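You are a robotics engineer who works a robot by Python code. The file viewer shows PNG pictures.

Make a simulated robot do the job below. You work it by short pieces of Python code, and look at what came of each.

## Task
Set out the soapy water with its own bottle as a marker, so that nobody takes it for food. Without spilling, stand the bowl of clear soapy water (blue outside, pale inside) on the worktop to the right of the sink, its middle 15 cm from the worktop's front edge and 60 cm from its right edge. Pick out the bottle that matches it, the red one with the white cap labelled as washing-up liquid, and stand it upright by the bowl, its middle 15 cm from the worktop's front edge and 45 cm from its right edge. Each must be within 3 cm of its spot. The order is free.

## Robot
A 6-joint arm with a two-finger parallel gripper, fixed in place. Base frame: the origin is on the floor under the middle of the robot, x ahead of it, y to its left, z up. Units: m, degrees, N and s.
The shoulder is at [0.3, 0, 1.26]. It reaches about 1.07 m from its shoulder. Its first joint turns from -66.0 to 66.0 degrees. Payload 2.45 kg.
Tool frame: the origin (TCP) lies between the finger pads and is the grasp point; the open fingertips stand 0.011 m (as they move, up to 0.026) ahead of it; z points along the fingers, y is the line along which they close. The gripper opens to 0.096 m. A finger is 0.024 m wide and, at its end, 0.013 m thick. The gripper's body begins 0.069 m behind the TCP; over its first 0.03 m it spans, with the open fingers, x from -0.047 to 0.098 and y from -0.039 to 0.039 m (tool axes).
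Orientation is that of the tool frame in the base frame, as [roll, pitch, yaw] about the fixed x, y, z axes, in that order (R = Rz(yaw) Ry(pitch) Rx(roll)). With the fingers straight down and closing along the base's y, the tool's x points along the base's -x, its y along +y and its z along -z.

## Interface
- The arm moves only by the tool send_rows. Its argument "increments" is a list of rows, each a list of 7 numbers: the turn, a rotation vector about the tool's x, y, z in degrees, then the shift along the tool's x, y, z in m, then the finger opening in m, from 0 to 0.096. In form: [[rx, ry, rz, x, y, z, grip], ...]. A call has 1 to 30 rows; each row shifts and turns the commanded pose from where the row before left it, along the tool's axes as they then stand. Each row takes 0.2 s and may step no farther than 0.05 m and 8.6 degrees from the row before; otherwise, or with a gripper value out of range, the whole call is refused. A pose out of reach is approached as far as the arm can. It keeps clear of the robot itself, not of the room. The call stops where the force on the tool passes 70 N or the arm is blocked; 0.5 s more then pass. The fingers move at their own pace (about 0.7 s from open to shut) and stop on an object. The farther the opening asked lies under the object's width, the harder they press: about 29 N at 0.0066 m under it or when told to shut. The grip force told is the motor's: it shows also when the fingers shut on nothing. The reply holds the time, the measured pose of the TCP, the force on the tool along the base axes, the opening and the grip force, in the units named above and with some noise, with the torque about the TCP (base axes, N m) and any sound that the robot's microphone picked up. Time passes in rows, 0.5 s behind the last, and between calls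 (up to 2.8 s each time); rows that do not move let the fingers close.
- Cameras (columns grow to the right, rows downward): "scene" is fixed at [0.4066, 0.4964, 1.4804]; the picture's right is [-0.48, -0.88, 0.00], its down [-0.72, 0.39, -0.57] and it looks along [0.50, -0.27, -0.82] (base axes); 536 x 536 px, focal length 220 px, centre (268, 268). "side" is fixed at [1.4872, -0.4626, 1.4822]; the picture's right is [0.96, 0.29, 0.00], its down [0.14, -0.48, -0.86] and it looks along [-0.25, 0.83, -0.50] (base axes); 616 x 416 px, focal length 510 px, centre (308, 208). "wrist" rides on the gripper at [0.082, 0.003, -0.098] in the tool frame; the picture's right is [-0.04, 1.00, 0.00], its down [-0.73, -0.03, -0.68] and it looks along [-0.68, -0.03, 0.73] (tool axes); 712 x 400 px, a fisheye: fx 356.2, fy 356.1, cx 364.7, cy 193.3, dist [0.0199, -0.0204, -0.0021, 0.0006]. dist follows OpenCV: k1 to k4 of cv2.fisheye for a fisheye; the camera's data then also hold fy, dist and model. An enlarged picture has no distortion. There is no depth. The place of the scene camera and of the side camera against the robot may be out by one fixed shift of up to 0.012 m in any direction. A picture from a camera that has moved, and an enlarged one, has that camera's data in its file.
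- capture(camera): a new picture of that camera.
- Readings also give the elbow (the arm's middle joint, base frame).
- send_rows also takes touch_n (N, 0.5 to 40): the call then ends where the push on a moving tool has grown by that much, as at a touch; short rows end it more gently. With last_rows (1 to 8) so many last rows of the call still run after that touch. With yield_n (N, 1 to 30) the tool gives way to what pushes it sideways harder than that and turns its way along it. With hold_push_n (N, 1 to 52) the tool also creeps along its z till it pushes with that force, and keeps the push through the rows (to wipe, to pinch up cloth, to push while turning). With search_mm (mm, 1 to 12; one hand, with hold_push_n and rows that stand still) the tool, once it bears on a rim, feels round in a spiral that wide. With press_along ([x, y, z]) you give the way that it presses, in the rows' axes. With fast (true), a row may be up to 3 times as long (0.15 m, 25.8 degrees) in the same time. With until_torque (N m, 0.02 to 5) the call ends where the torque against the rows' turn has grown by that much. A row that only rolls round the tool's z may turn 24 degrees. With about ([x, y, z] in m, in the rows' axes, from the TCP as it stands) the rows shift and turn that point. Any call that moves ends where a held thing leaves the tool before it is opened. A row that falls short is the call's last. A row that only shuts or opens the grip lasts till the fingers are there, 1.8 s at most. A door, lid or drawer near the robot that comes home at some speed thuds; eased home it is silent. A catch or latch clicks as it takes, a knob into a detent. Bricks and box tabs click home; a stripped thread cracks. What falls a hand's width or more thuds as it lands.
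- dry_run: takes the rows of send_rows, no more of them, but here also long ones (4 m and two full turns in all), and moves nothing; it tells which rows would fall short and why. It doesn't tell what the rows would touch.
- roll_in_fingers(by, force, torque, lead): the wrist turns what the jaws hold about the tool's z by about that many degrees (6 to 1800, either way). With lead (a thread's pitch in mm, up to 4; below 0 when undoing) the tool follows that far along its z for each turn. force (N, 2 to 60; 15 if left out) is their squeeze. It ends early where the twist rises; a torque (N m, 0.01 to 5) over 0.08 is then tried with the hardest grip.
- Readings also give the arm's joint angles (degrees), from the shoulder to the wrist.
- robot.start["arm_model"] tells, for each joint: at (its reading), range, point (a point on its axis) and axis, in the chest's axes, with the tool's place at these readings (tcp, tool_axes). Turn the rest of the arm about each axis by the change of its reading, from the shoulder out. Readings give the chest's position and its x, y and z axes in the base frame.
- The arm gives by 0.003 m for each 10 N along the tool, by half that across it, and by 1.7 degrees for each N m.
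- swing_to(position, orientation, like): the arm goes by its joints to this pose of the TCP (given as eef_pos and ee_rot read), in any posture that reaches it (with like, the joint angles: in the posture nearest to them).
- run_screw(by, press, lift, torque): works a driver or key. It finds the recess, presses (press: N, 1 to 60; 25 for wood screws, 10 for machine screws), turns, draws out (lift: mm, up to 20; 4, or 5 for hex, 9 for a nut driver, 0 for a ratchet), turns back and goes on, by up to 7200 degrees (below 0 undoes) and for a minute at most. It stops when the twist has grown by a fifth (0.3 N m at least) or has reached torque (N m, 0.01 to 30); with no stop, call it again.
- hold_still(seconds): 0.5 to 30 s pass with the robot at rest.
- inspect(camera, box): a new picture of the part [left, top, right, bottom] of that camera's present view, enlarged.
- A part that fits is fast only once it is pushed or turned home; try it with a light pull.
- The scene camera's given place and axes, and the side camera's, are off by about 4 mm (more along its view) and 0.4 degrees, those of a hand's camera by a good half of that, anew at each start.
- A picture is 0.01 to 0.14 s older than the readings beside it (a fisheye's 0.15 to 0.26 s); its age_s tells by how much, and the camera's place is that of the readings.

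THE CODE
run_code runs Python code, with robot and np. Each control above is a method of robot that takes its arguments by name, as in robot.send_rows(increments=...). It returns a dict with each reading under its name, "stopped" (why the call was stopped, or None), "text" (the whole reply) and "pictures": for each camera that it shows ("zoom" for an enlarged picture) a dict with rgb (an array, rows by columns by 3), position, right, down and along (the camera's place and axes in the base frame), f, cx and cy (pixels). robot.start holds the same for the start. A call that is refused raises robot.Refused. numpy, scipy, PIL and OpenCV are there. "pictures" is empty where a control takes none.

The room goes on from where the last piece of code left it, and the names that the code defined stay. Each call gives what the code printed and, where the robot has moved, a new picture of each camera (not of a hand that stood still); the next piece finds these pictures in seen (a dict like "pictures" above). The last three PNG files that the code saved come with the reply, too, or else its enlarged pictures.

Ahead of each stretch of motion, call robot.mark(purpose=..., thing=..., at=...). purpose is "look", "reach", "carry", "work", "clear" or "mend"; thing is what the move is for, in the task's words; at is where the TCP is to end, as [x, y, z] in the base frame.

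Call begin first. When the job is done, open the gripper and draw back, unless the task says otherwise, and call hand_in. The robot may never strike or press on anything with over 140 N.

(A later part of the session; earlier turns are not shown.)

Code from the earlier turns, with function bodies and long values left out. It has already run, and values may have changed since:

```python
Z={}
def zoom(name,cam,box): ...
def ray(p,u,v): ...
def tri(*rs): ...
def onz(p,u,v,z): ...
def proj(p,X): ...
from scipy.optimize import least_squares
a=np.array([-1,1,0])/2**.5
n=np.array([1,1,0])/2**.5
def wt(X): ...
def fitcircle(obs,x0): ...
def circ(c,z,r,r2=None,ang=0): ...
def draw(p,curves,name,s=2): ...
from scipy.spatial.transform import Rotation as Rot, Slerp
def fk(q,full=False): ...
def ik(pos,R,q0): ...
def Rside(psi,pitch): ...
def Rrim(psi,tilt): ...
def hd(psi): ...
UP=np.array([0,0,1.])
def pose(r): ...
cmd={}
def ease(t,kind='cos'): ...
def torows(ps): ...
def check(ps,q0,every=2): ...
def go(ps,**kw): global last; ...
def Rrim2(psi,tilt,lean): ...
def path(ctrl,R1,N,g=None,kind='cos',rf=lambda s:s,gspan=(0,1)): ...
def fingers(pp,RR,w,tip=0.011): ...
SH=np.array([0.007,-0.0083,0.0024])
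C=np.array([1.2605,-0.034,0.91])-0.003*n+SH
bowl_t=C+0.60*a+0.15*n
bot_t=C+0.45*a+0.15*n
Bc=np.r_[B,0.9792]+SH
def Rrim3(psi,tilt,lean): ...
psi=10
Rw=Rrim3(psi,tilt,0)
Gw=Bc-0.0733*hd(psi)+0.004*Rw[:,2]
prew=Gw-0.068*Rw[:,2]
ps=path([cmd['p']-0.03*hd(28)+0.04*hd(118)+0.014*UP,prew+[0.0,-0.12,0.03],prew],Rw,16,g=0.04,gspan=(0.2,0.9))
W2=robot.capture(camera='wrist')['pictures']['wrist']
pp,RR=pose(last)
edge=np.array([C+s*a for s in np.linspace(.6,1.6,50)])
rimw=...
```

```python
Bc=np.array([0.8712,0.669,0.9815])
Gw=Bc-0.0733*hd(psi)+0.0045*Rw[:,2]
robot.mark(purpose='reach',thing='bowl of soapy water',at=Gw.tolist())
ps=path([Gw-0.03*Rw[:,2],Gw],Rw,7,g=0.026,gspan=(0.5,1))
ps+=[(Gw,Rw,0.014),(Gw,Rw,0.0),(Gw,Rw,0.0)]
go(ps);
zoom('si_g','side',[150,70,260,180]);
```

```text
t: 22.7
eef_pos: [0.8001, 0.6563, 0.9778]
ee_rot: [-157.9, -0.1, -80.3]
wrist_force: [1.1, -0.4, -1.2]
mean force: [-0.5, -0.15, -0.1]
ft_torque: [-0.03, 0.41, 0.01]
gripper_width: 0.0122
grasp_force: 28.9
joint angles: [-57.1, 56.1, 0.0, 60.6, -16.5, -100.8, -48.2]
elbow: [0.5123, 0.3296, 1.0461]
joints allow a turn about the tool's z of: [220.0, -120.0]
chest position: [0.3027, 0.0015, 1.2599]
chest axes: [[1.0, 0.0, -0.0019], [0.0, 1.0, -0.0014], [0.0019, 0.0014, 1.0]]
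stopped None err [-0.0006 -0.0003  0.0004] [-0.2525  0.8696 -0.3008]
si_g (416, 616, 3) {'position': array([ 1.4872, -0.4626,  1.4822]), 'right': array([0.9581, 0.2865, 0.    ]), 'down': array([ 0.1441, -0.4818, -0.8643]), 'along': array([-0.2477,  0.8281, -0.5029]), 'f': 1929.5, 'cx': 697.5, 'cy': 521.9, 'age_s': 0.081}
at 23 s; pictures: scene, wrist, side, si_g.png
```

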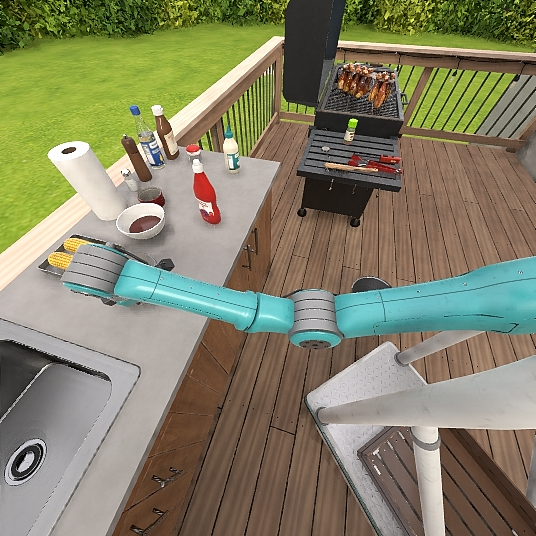

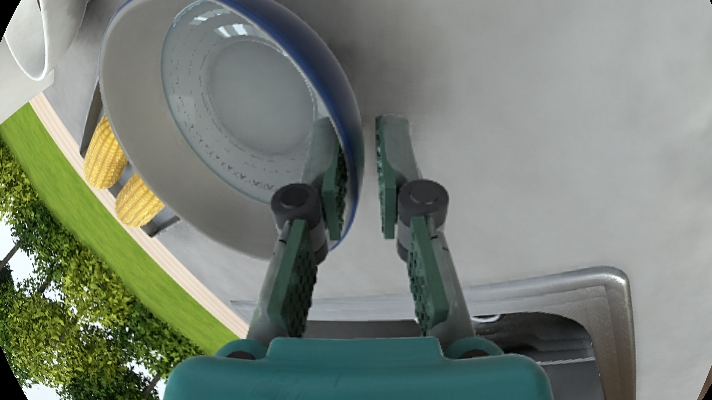

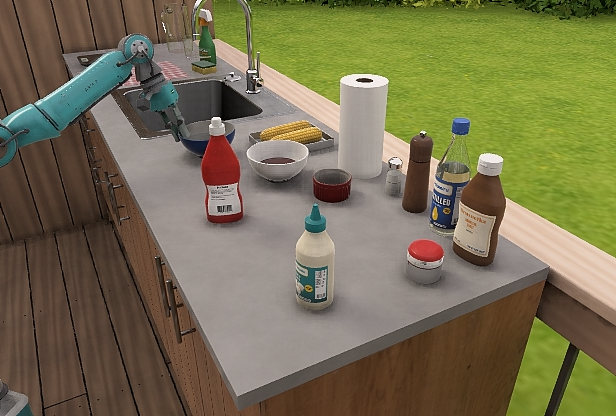

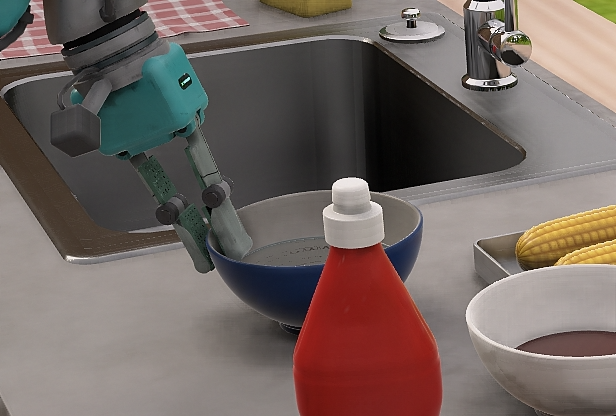

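```python
r=robot.capture(camera='wrist');print(r['text']);W3=r['pictures']['wrist']
draw(W3,[circ(Bc,Bc[2],.0733),circ(Bc,Bc[2]-.031,.0614)],'o1.png')
zoom('w_g','wrist',[270,80,450,270]);
p=zoom('si_g','side',[165,100,245,170]);
```

```text
taken
w_g (712, 712, 3) {'position': array([0.7754, 0.5686, 1.0661]), 'right': array([-0.9189, -0.1194, -0.3759]), 'down': array([-0.3497,  0.6876,  0.6363]), 'along': array([ 0.1824,  0.7162, -0.6736]), 'f': 1269.8, 'cx': 374.3, 'cy': 427.7, 'age_s': 0.242}
si_g (416, 616, 3) {'position': array([ 1.4872, -0.4626,  1.4822]), 'right': array([0.9581, 0.2865, 0.    ]), 'down': array([ 0.1441, -0.4818, -0.8643]), 'along': array([-0.2477,  0.8281, -0.5029]), 'f': 3032.1, 'cx': 920.1, 'cy': 641.8, 'age_s': 0.081}
at 23 s; pictures: o1.png, w_g.png, si_g.png
```

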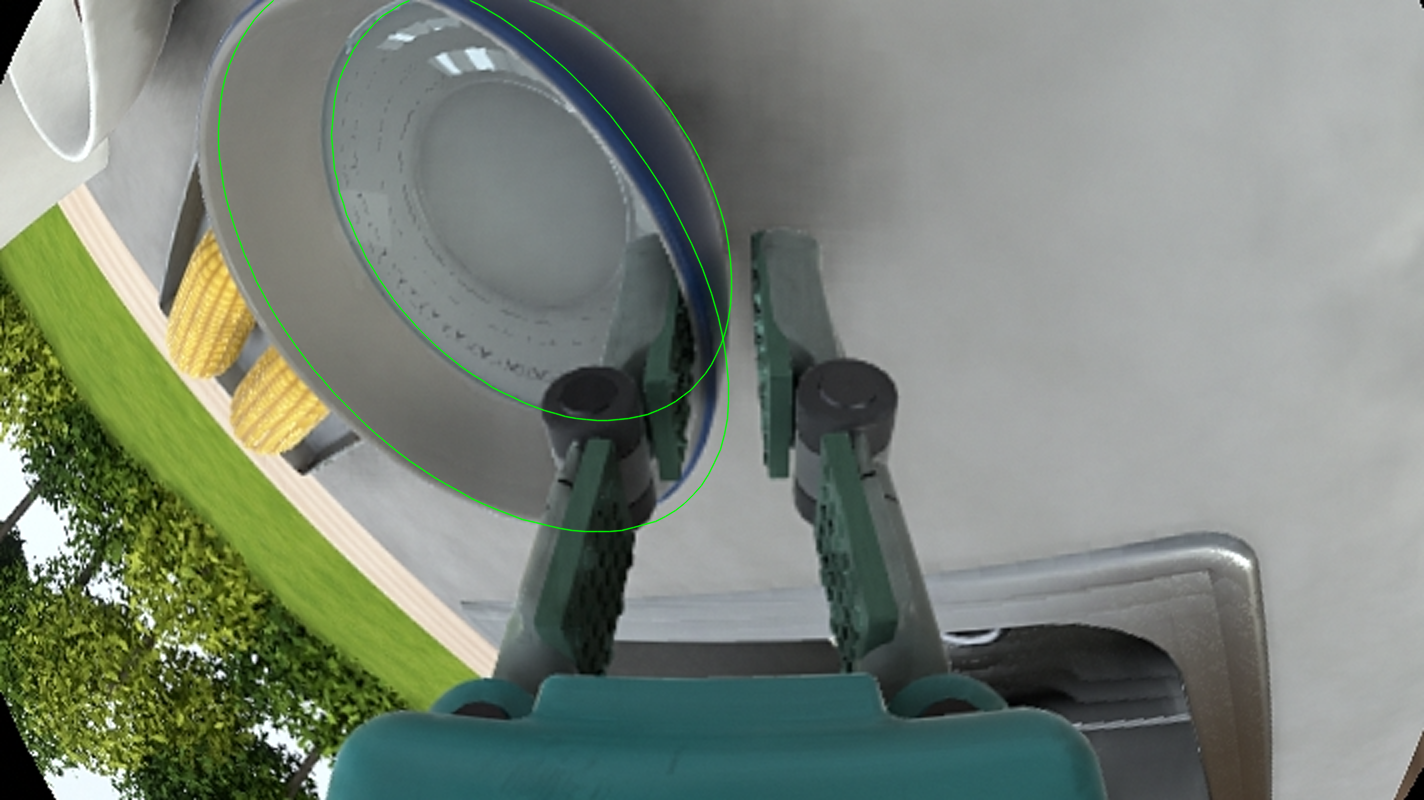

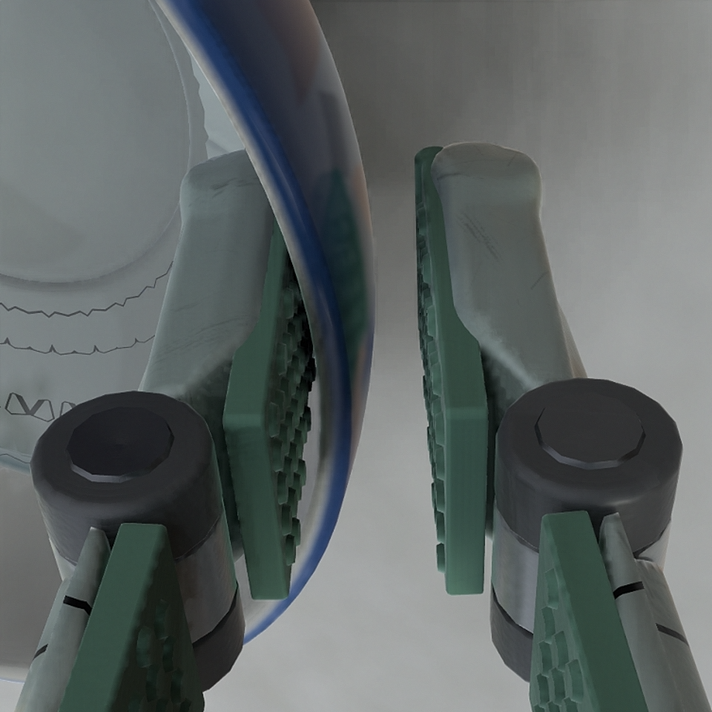

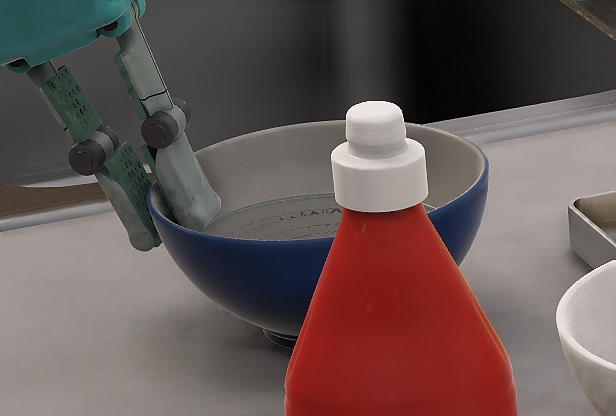

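```python
r=robot.hold_still(seconds=0.5);print(r['text']);last=r
zoom('w_rim','wrist',[90,0,390,280]);
p=zoom('si_g','side',[170,108,242,166]);
```

```text
t: 23.2
eef_pos: [0.8005, 0.6557, 0.9783]
ee_rot: [-157.9, -0.1, -80.3]
wrist_force: [0.5, -0.1, 0.8]
mean force: [0.21, -0.04, 0.18]
ft_torque: [-0.08, 0.42, 0.02]
gripper_width: 0.0122
grasp_force: 28.3
joint angles: [-57.0, 56.1, 0.0, 60.4, -16.5, -100.7, -48.2]
elbow: [0.5109, 0.3274, 1.0434]
chest position: [0.3027, 0.0015, 1.2599]
chest axes: [[1.0, 0.0, -0.002], [0.0, 1.0, -0.0014], [0.002, 0.0014, 1.0]]
w_rim (712, 712, 3) {'position': array([0.7758, 0.5697, 1.0669]), 'right': array([-0.9192, -0.1197, -0.375 ]), 'down': array([-0.3495,  0.6864,  0.6376]), 'along': array([ 0.1812,  0.7173, -0.6728]), 'f': 591.1, 'cx': 665.4, 'cy': 497.5, 'age_s': 0.219}
si_g (416, 616, 3) {'position': array([ 1.4872, -0.4626,  1.4822]), 'right': array([0.9581, 0.2865, 0.    ]), 'down': array([ 0.1441, -0.4818, -0.8643]), 'along': array([-0.2477,  0.8281, -0.5029]), 'f': 3659.5, 'cx': 1039.6, 'cy': 717.2, 'age_s': 0.058}
at 23 s; pictures: scene, wrist, side, w_rim.png, si_g.png
```

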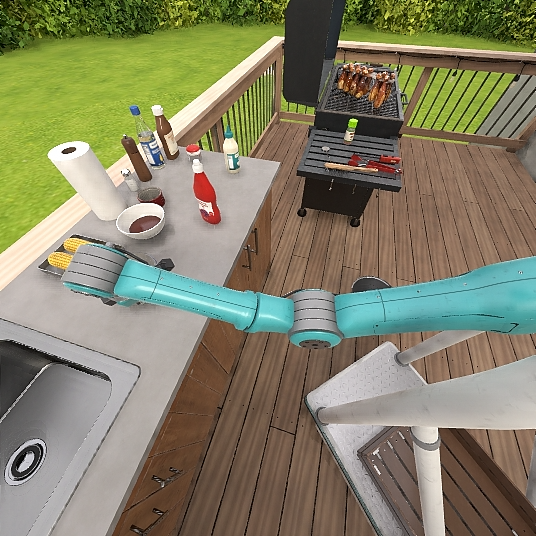

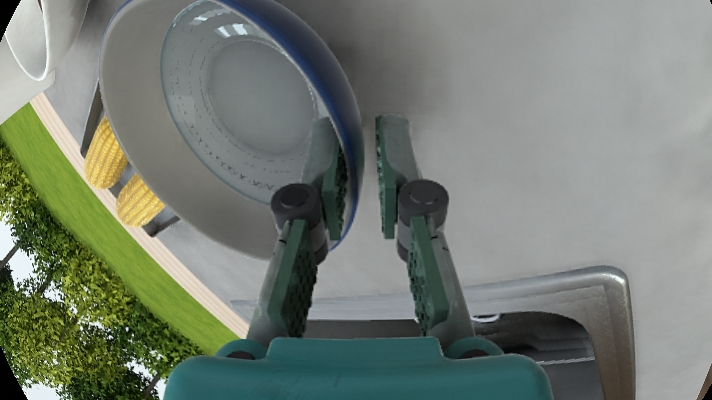

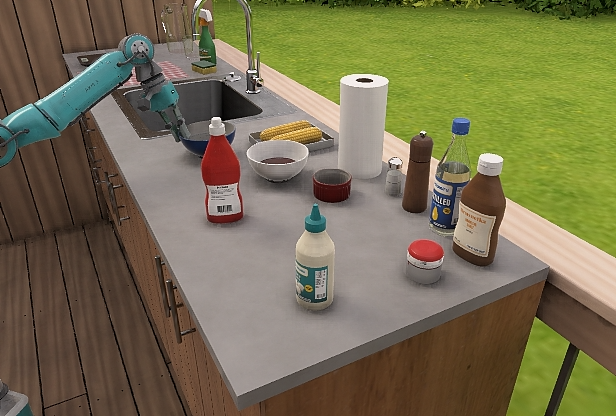

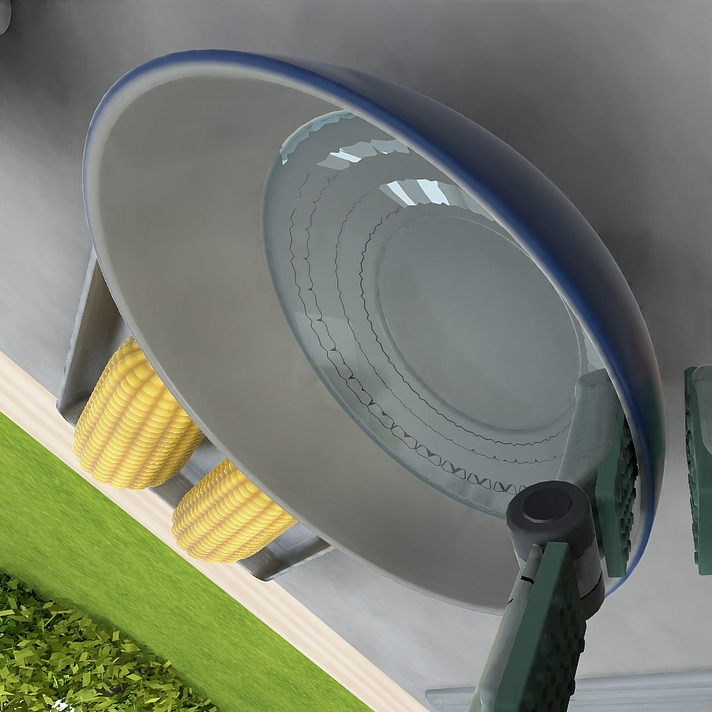

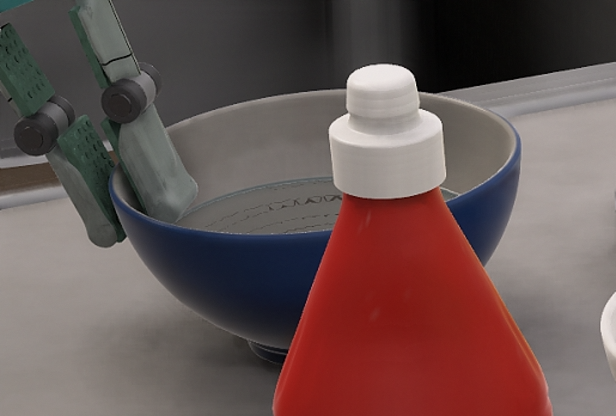

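```python
def fitrim(p,pts,r=0.0733,x0=None):
    def res(x):
        nn=np.array([x[3],x[4],1]);nn/=np.linalg.norm(nn);out=[]
        for u,v in pts:
            o,d=ray(p,u,v);X=o+d*((x[:3]-o)@nn)/(d@nn);out.append(np.linalg.norm(X-x[:3])-r)
        return out
    s=least_squares(res,np.r_[Bc if x0 is None else x0,0,0]);return s.x[:3],np.degrees(s.x[3:]),np.abs(s.fun).max()
rimpts=[(85,175),(92,130),(115,88),(160,66),(215,62),(280,73),(350,101),(420,145),(490,207),(550,272),(600,345),(632,420),(644,480),(641,530),(620,578),(490,611),(400,581),(320,535),(240,470),(170,388),(115,297),(92,235)]
print(fitrim(Z['w_rim'],rimpts))
old=dict(position=np.array([0.751,0.5595,1.1299]),right=np.array([-0.9123,-0.1194,-0.3918]),down=np.array([-0.3616,0.6839,0.6336]),along=np.array([0.1923,0.7198,-0.6671]),f=688.7,cx=502.4,cy=586.0)
print(fitrim(old,[(63,210),(72,145),(100,98),(140,76),(190,70),(250,82),(320,117),(390,175),(450,252),(490,330),(504,400),(499,470),(475,525),(440,558),(240,520),(160,445),(100,350),(72,280)]))
```

```text
(array([0.8765, 0.6715, 0.9833]), array([-2.3447, -0.1017]), np.float64(0.0006519197808916438))
(array([0.8731, 0.6715, 0.9815]), array([0.3469, 0.7726]), np.float64(0.0009611063391816305))
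at 23 s; pictures: none, as the robot has not moved
```

```python
gm=pose(last)[0]
off=np.array([0.8755,0.669,0])-np.r_[Gw[:2],0]
Pw=np.r_[bowl_t[:2],Gw[2]]-off
robot.mark(purpose='carry',thing='bowl of soapy water',at=Pw.tolist())
Rl=Rot.from_rotvec(2.5*hd(100),degrees=True).as_matrix()@Rw
ps=path([Gw+0.022*UP],Rl,7)
go(ps);
zoom('w_rim','wrist',[90,0,390,280]);
p=zoom('si_g','side',[165,100,251,166]);
```

```text
t: 25.0
eef_pos: [0.8003, 0.6559, 1.0025]
ee_rot: [-159.3, 0.2, -80.2]
wrist_force: [0.5, 0.2, -4.8]
ft_torque: [-0.05, 0.4, 0.03]
gripper_width: 0.0122
grasp_force: 29.0
joint angles: [-56.7, 58.1, 0.0, 60.5, -15.4, -103.4, -48.6]
elbow: [0.518, 0.3322, 1.0588]
joints allow a turn about the tool's z of: [220.0, -120.0]
chest position: [0.3026, 0.0015, 1.2599]
chest axes: [[1.0, 0.0, -0.0019], [0.0, 1.0, -0.0014], [0.0019, 0.0014, 1.0]]
stopped None err [-0.0004 -0.0007  0.0031] [ 0.2314 -0.1626 -0.2003]
w_rim (712, 712, 3) {'position': array([0.7771, 0.5697, 1.0919]), 'right': array([-0.928 , -0.1191, -0.3532]), 'down': array([-0.3343,  0.6855,  0.6468]), 'along': array([ 0.1651,  0.7182, -0.676 ]), 'f': 591.1, 'cx': 665.4, 'cy': 497.5, 'age_s': 0.235}
si_g (416, 616, 3) {'position': array([ 1.4872, -0.4626,  1.4822]), 'right': array([0.9581, 0.2865, 0.    ]), 'down': array([ 0.1441, -0.4818, -0.8643]), 'along': array([-0.2477,  0.8281, -0.5029]), 'f': 3215.9, 'cx': 938.3, 'cy': 680.7, 'age_s': 0.04}
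at 25 s; pictures: scene, wrist, side, w_rim.png, si_g.png
```

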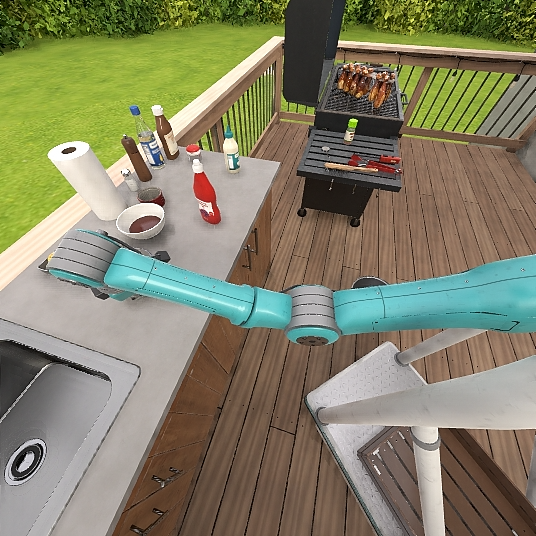

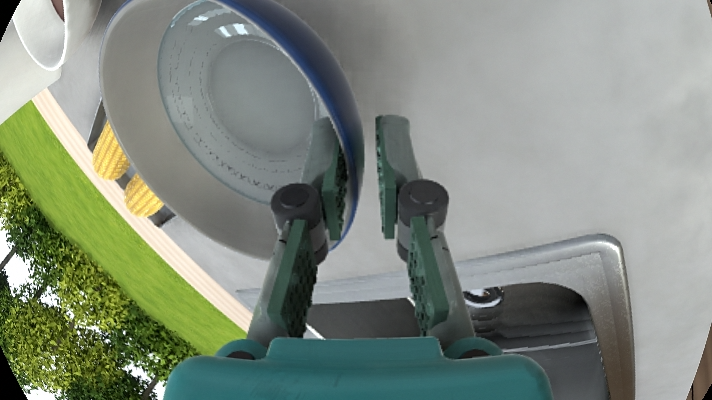

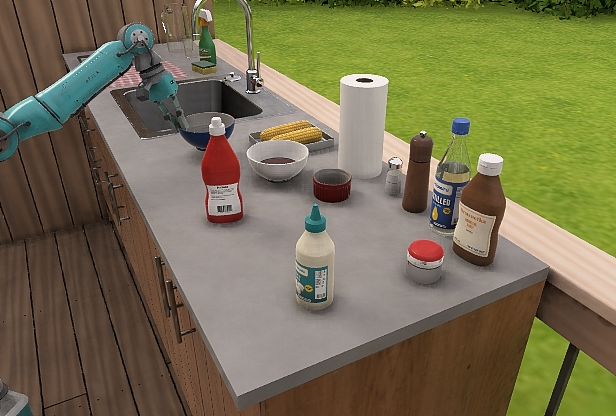

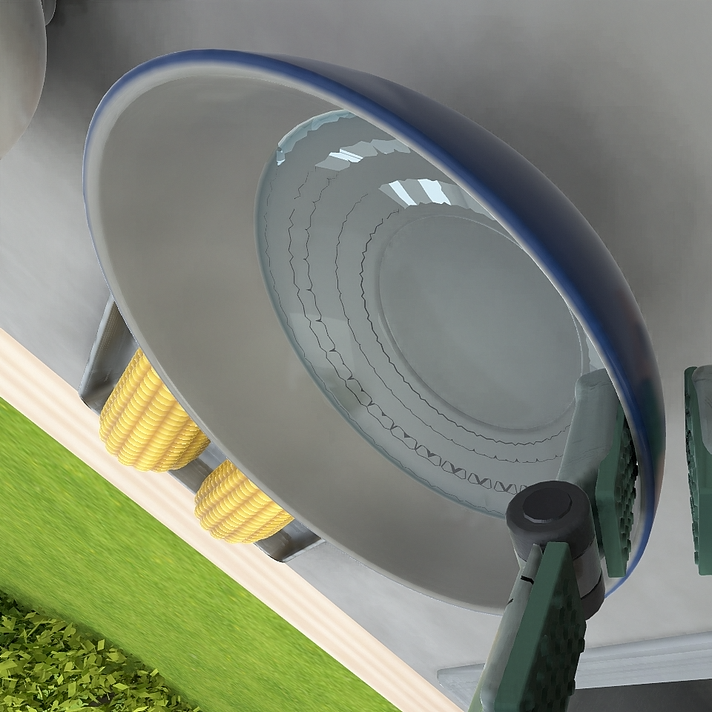

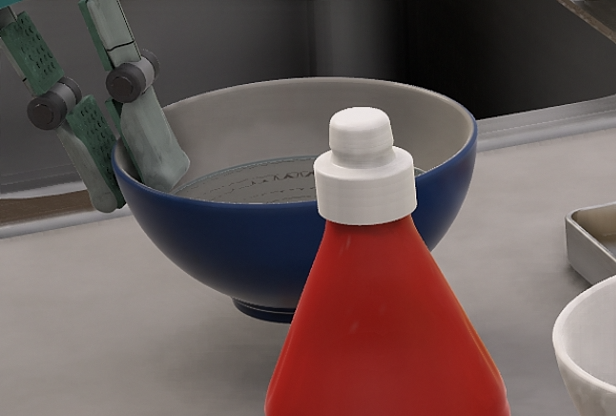

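```python
Rl=Rot.from_rotvec(3.3*hd(100),degrees=True).as_matrix()@Rw
ps=path([0.5*(Gw+Pw)+0.024*UP-0.015*n,Pw+0.02*UP+[-0.006,0.012,0],Pw+0.007*UP],Rl,16,kind='mj')
dr=robot.dry_run(increments=torows(ps))['text'];print(dr)
if 'every row is in reach' in dr:
    go(ps)
    zoom('w_rim','wrist',[90,0,390,280]);
    print(fitrim(Z['w_rim'],rimpts,x0=np.r_[bowl_t[:2],.99]),bowl_t)
```

```text
every row is in reach
t: 28.9
eef_pos: [0.8712, 0.4736, 0.9854]
ee_rot: [-160.5, -0.2, -80.0]
wrist_force: [-0.2, -1.1, -6.2]
ft_torque: [-0.08, 0.4, 0.0]
gripper_width: 0.0122
grasp_force: 28.6
joint angles: [-42.8, 45.5, 0.0, 84.0, -11.5, -112.4, -63.1]
elbow: [0.5503, 0.2349, 0.9799]
joints allow a turn about the tool's z of: [230.0, -110.0]
chest position: [0.3028, 0.0011, 1.2599]
chest axes: [[1.0, 0.0, -0.002], [0.0, 1.0, -0.001], [0.002, 0.001, 1.0]]
stopped None err [-0.0012  0.0001  0.001 ] [-0.2317  0.1622 -0.0003]
w_rim (712, 712, 3) {'position': array([0.8517, 0.3869, 1.0758]), 'right': array([-0.9345, -0.1249, -0.3335]), 'down': array([-0.3232,  0.6906,  0.6469]), 'along': array([ 0.1495,  0.7124, -0.6857]), 'f': 591.1, 'cx': 665.4, 'cy': 497.5, 'age_s': 0.223}
(array([0.9484, 0.4883, 0.9871]), array([0.1628, 0.3515]), np.float64(0.0006519598738253668)) [0.9472 0.4859 0.9124]
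at 29 s; pictures: scene, wrist, side, w_rim.png
```

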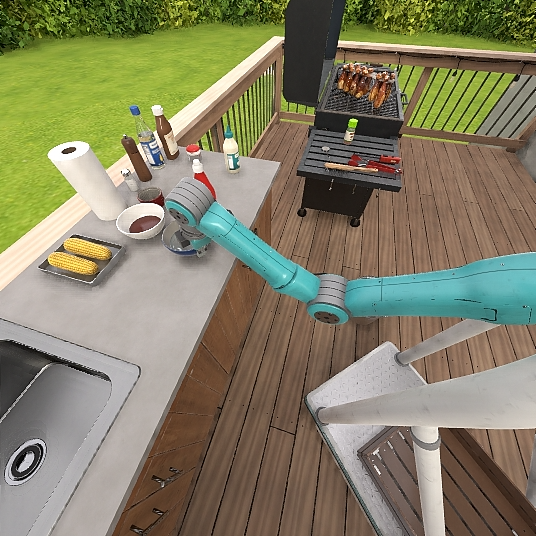

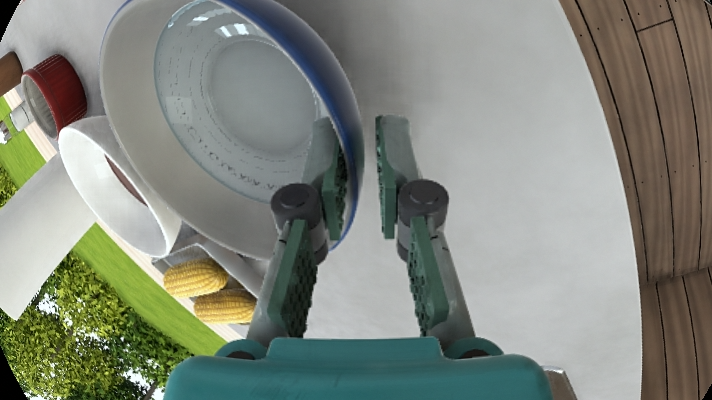

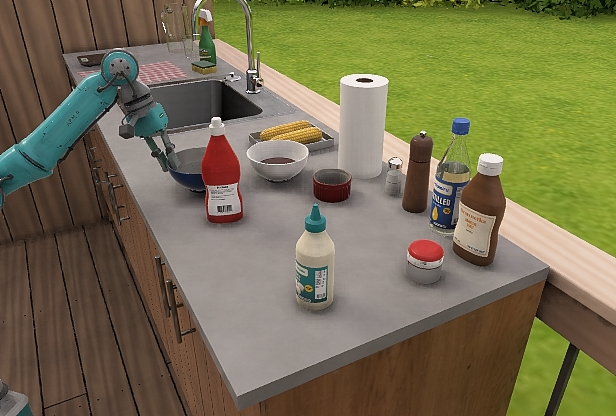

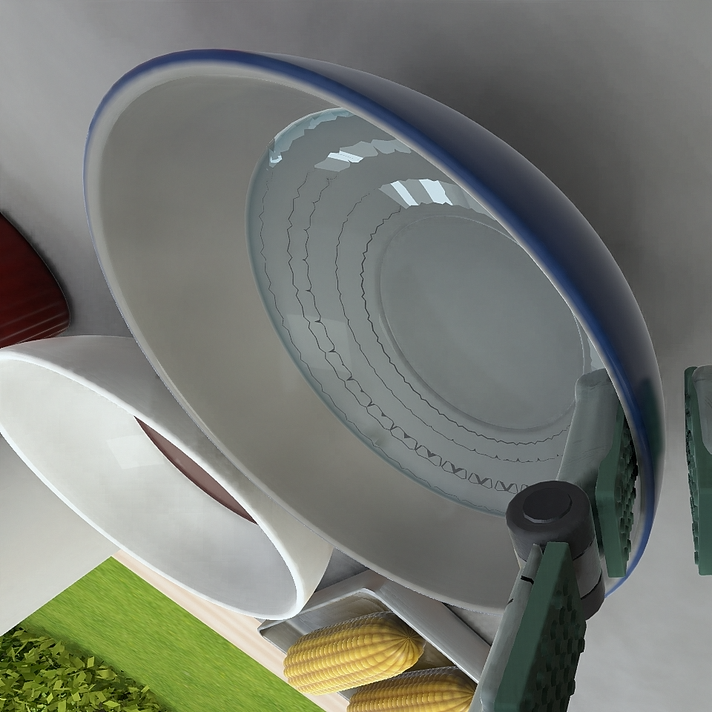

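```python
ps=path([cmd['p']-0.010*UP],Rl,5,kind='lin')
go(ps,touch_n=5);
```

```text
t: 30.2
eef_pos: [0.8725, 0.4731, 0.9762]
ee_rot: [-159.9, 0.0, -80.1]
wrist_force: [0.3, 1.2, -1.7]
ft_torque: [-0.01, 0.16, 0.03]
gripper_width: 0.0122
grasp_force: 28.9
joint angles: [-42.9, 44.5, 0.0, 84.3, -11.7, -111.3, -63.0]
elbow: [0.5511, 0.2338, 0.974]
joints allow a turn about the tool's z of: [230.0, -110.0]
chest position: [0.3026, 0.001, 1.2599]
chest axes: [[1.0, 0.0, -0.0019], [0.0, 1.0, -0.0009], [0.0019, 0.0009, 1.0]]
stopped None err [ 0.0001 -0.0004  0.0018] [ 0.0691 -0.394  -0.1   ]
at 30 s; pictures: scene, wrist, side
```

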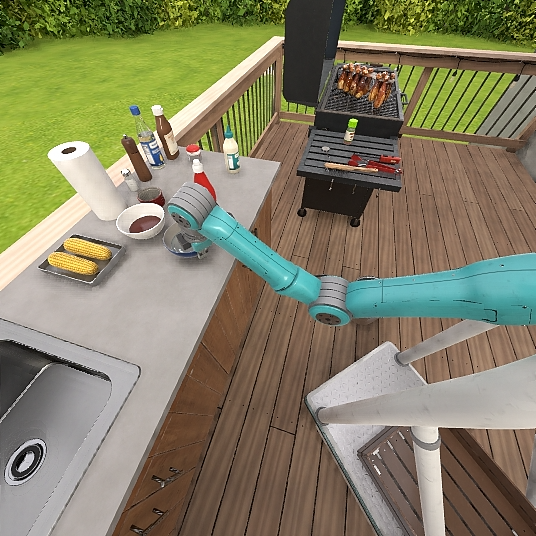

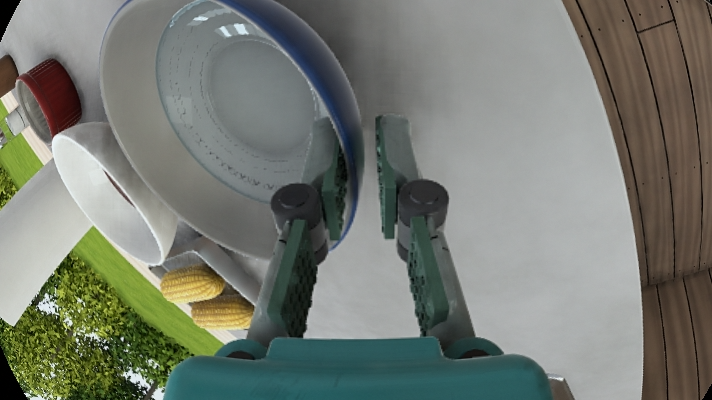

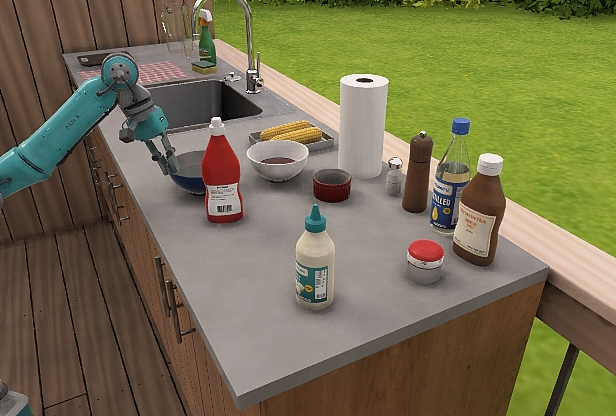

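```python
p0=cmd['p'].copy()
Rend=Rot.from_rotvec(-28*hd(130),degrees=True).as_matrix()@Rl
end=p0-0.115*Rl[:,2]-0.035*n+0.01*UP
gprev=cmd['g'];cmd['g']=0.042
ps=[(p0,Rl,0.02),(p0,Rl,0.042)]+path([p0-0.075*Rl[:,2],end],Rend,9,g=0.08,gspan=(0.5,1))
check(ps,last['joint angles'],1)
dr=robot.dry_run(increments=torows(ps))['text']
if 'every row is in reach' in dr:
    robot.mark(purpose='clear',thing='bowl of soapy water',at=end.tolist())
    go(ps)
else: cmd['g']=gprev
```

```text
max turn 4.8621489746740485 max step 0.024127953533763638
0 [0.644 0.088 0.974] cam [0.579 0.008 1.054] [ -43.   45.    0.   83.  -11. -111.  -63.] 0.0 0.02
1 [0.644 0.088 0.974] cam [0.579 0.008 1.054] [ -43.   45.    0.   83.  -11. -111.  -63.] 0.0 0.042
2 [0.645 0.087 0.978] cam [0.58  0.005 1.057] [ -43.   44.    0.   84.  -11. -111.  -63.] 0.0 0.042
3 [0.647 0.084 0.99 ] cam [ 0.582 -0.002  1.065] [ -43.   44.    0.   87.  -11. -110.  -63.] 0.0 0.042
4 [0.651 0.077 1.007] cam [ 0.586 -0.013  1.077] [ -43.   42.    0.   92.  -12. -110.  -62.] 0.0 0.042
5 [0.655 0.068 1.027] cam [ 0.59  -0.027  1.09 ] [ -44.   41.    0.   97.  -12. -109.  -62.] 0.0 0.042
6 [0.658 0.056 1.048] cam [ 0.595 -0.044  1.103] [ -44.   40.    0.  102.  -13. -109.  -62.] 0.0 0.049
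7 [0.662 0.044 1.066] cam [ 0.598 -0.061  1.114] [ -45.   38.    0.  107.  -13. -108.  -62.] 0.0 0.061
8 [0.664 0.032 1.081] cam [ 0.601 -0.075  1.122] [ -45.   37.    0.  112.  -14. -107.  -62.] 0.0 0.071
9 [0.666 0.024 1.09 ] cam [ 0.603 -0.085  1.127] [ -45.   36.    0.  114.  -14. -106.  -62.] 0.0 0.078
10 [0.666 0.022 1.093] cam [ 0.603 -0.088  1.128] [ -45.   36.    0.  115.  -14. -106.  -61.] 0.0 0.08
every row is in reach
t: 34.7
eef_pos: [0.8073, 0.4412, 1.0943]
ee_rot: [-135.5, 13.5, -76.9]
wrist_force: [0.3, 0.1, -0.2]
ft_torque: [0.01, -0.01, 0.02]
gripper_width: 0.0805
grasp_force: 0.0
joint angles: [-45.4, 35.8, 0.0, 115.8, -14.2, -106.5, -61.8]
elbow: [0.5071, 0.2082, 0.9229]
joints allow a turn about the tool's z of: [230.0, -110.0]
chest position: [0.3024, 0.0003, 1.2595]
chest axes: [[1.0, 0.0, -0.0018], [0.0, 1.0, -0.0008], [0.0018, 0.0008, 1.0]]
stopped None err [-0.0022 -0.0008  0.0017] [-0.0576 -0.0884  0.0935]
at 35 s; pictures: scene, wrist, side
```

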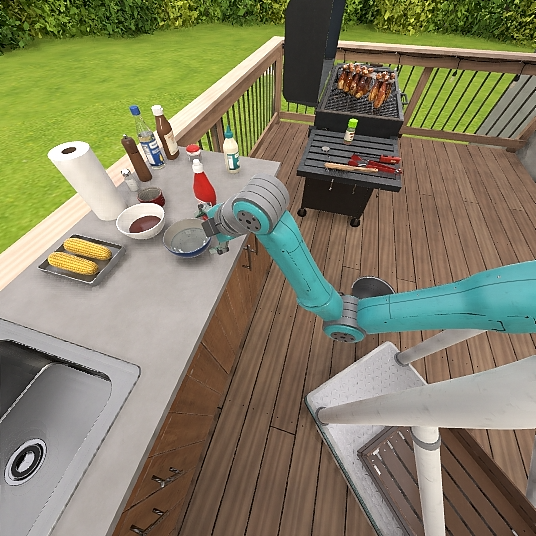

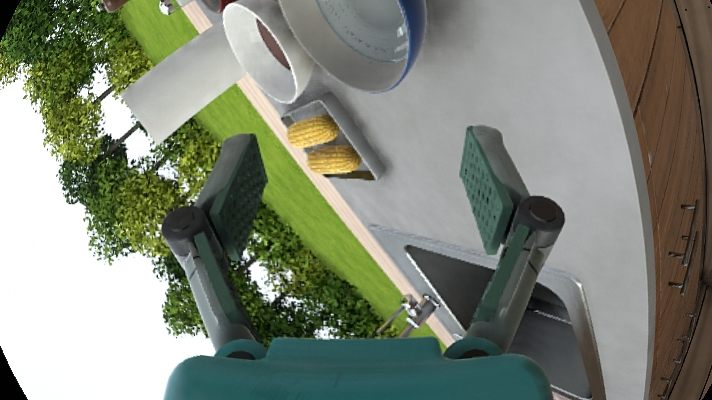

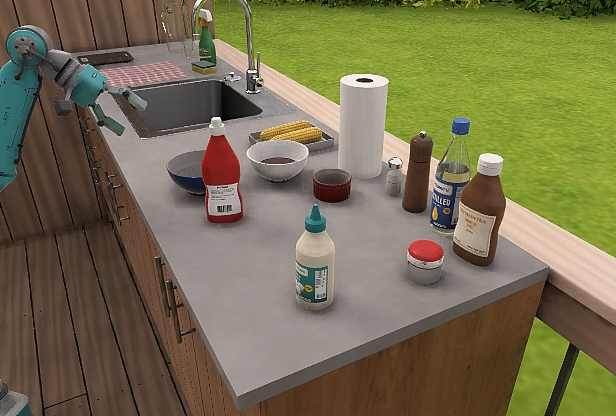

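```python
p1=zoom('f1','scene',[140,150,255,265]);p2=zoom('f2','side',[140,110,300,230])
bt=bowl_t-SH;tt=bot_t-SH
cs=[circ(bt,.9792,.074),circ(bt,.948,.0614),circ(tt,1.12,.015),circ(tt,.91,.04,.024,28),np.array([C-SH+s*a for s in np.linspace(0,1,30)])]
draw(p1,cs,'o1.png');draw(p2,cs,'o2.png')
```

```text
f1 (536, 536, 3) {'position': array([0.4066, 0.4964, 1.4804]), 'right': array([-0.4753, -0.8798,  0.    ]), 'down': array([-0.7236,  0.391 , -0.5688]), 'along': array([ 0.5004, -0.2704, -0.8225]), 'f': 1023.9, 'cx': 596.6, 'cy': 550.0, 'age_s': 0.098}
f2 (416, 616, 3) {'position': array([ 1.4872, -0.4626,  1.4822]), 'right': array([0.9581, 0.2865, 0.    ]), 'down': array([ 0.1441, -0.4818, -0.8643]), 'along': array([-0.2477,  0.8281, -0.5029]), 'f': 1768.7, 'cx': 613.1, 'cy': 339.7, 'age_s': 0.058}
at 35 s; pictures: f2.png, o1.png, o2.png
```

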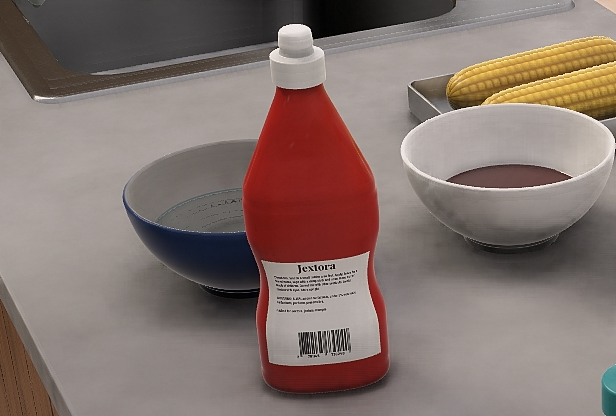

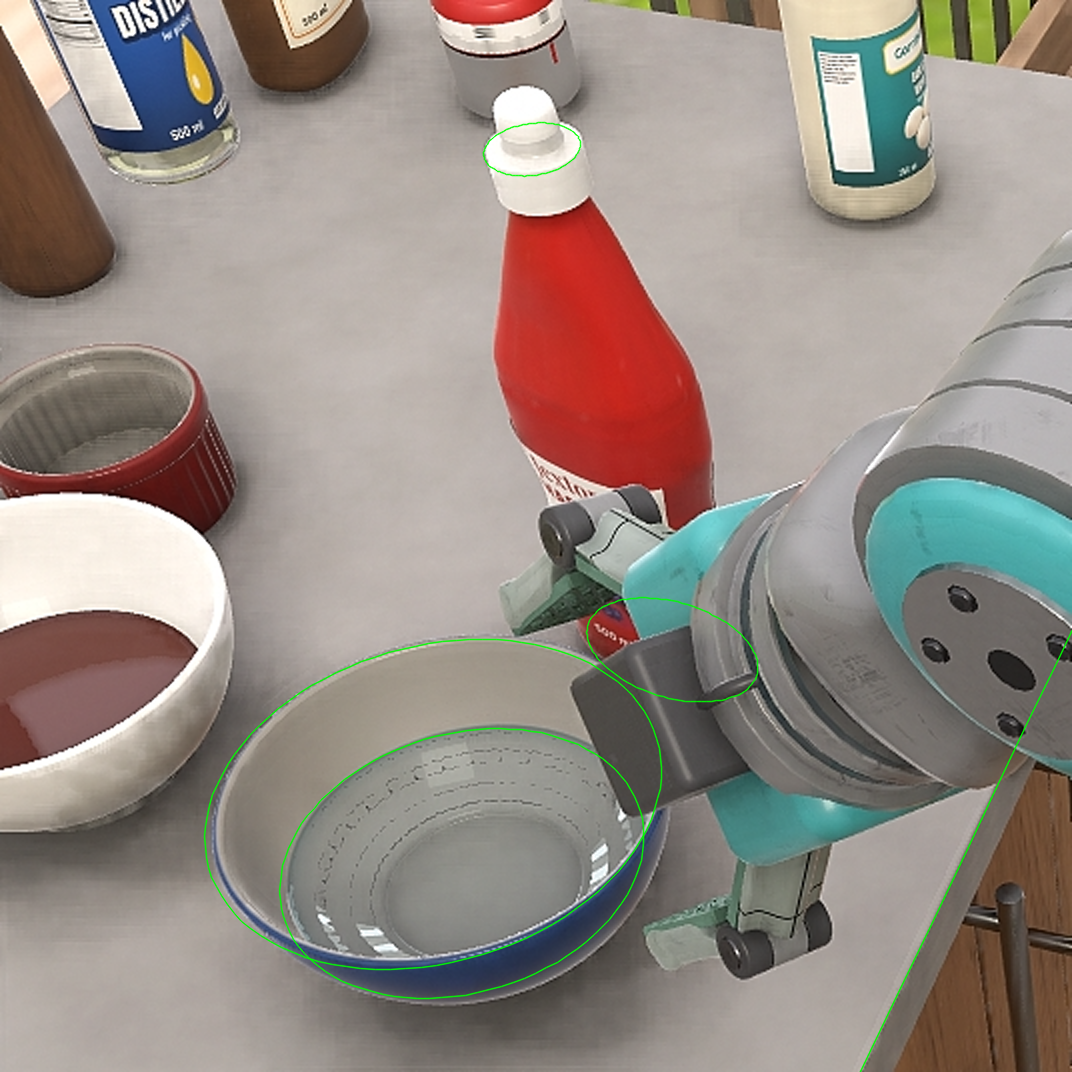

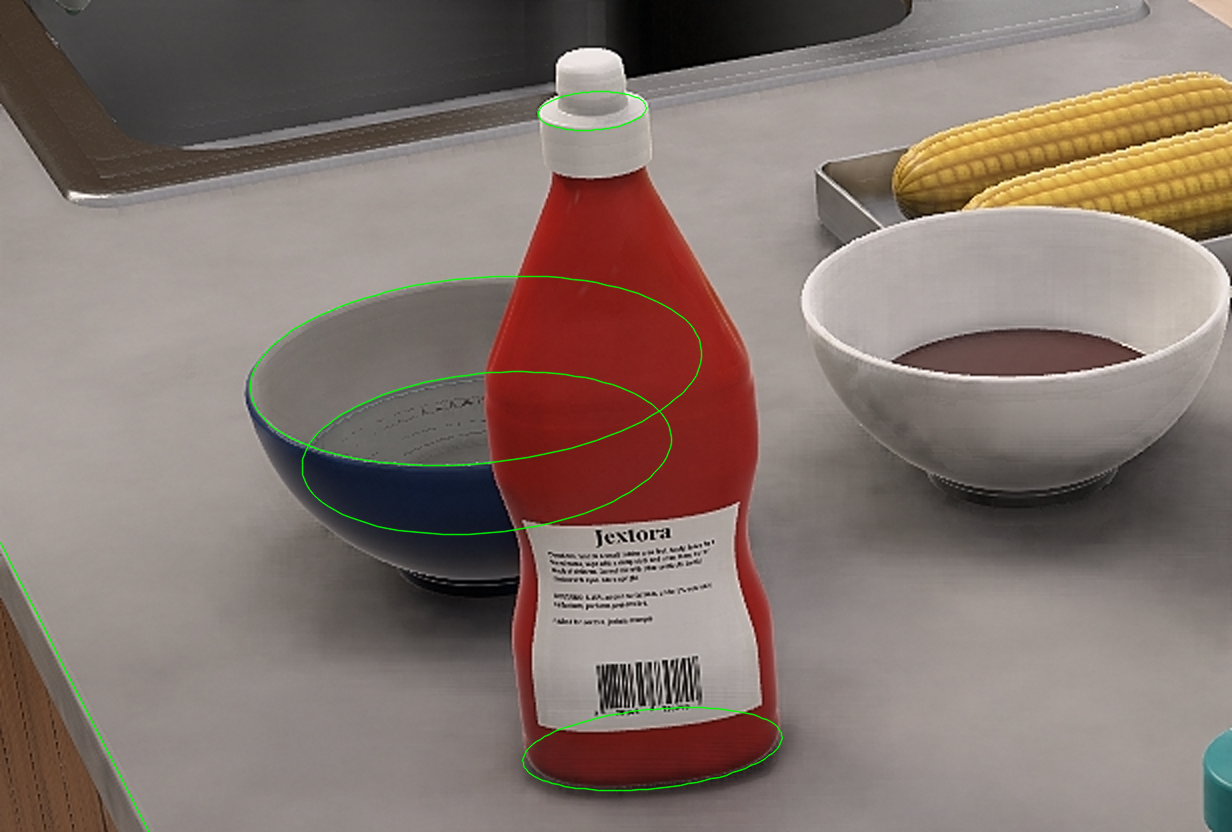

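Request:
hand_in()

```text
Handed in.
```

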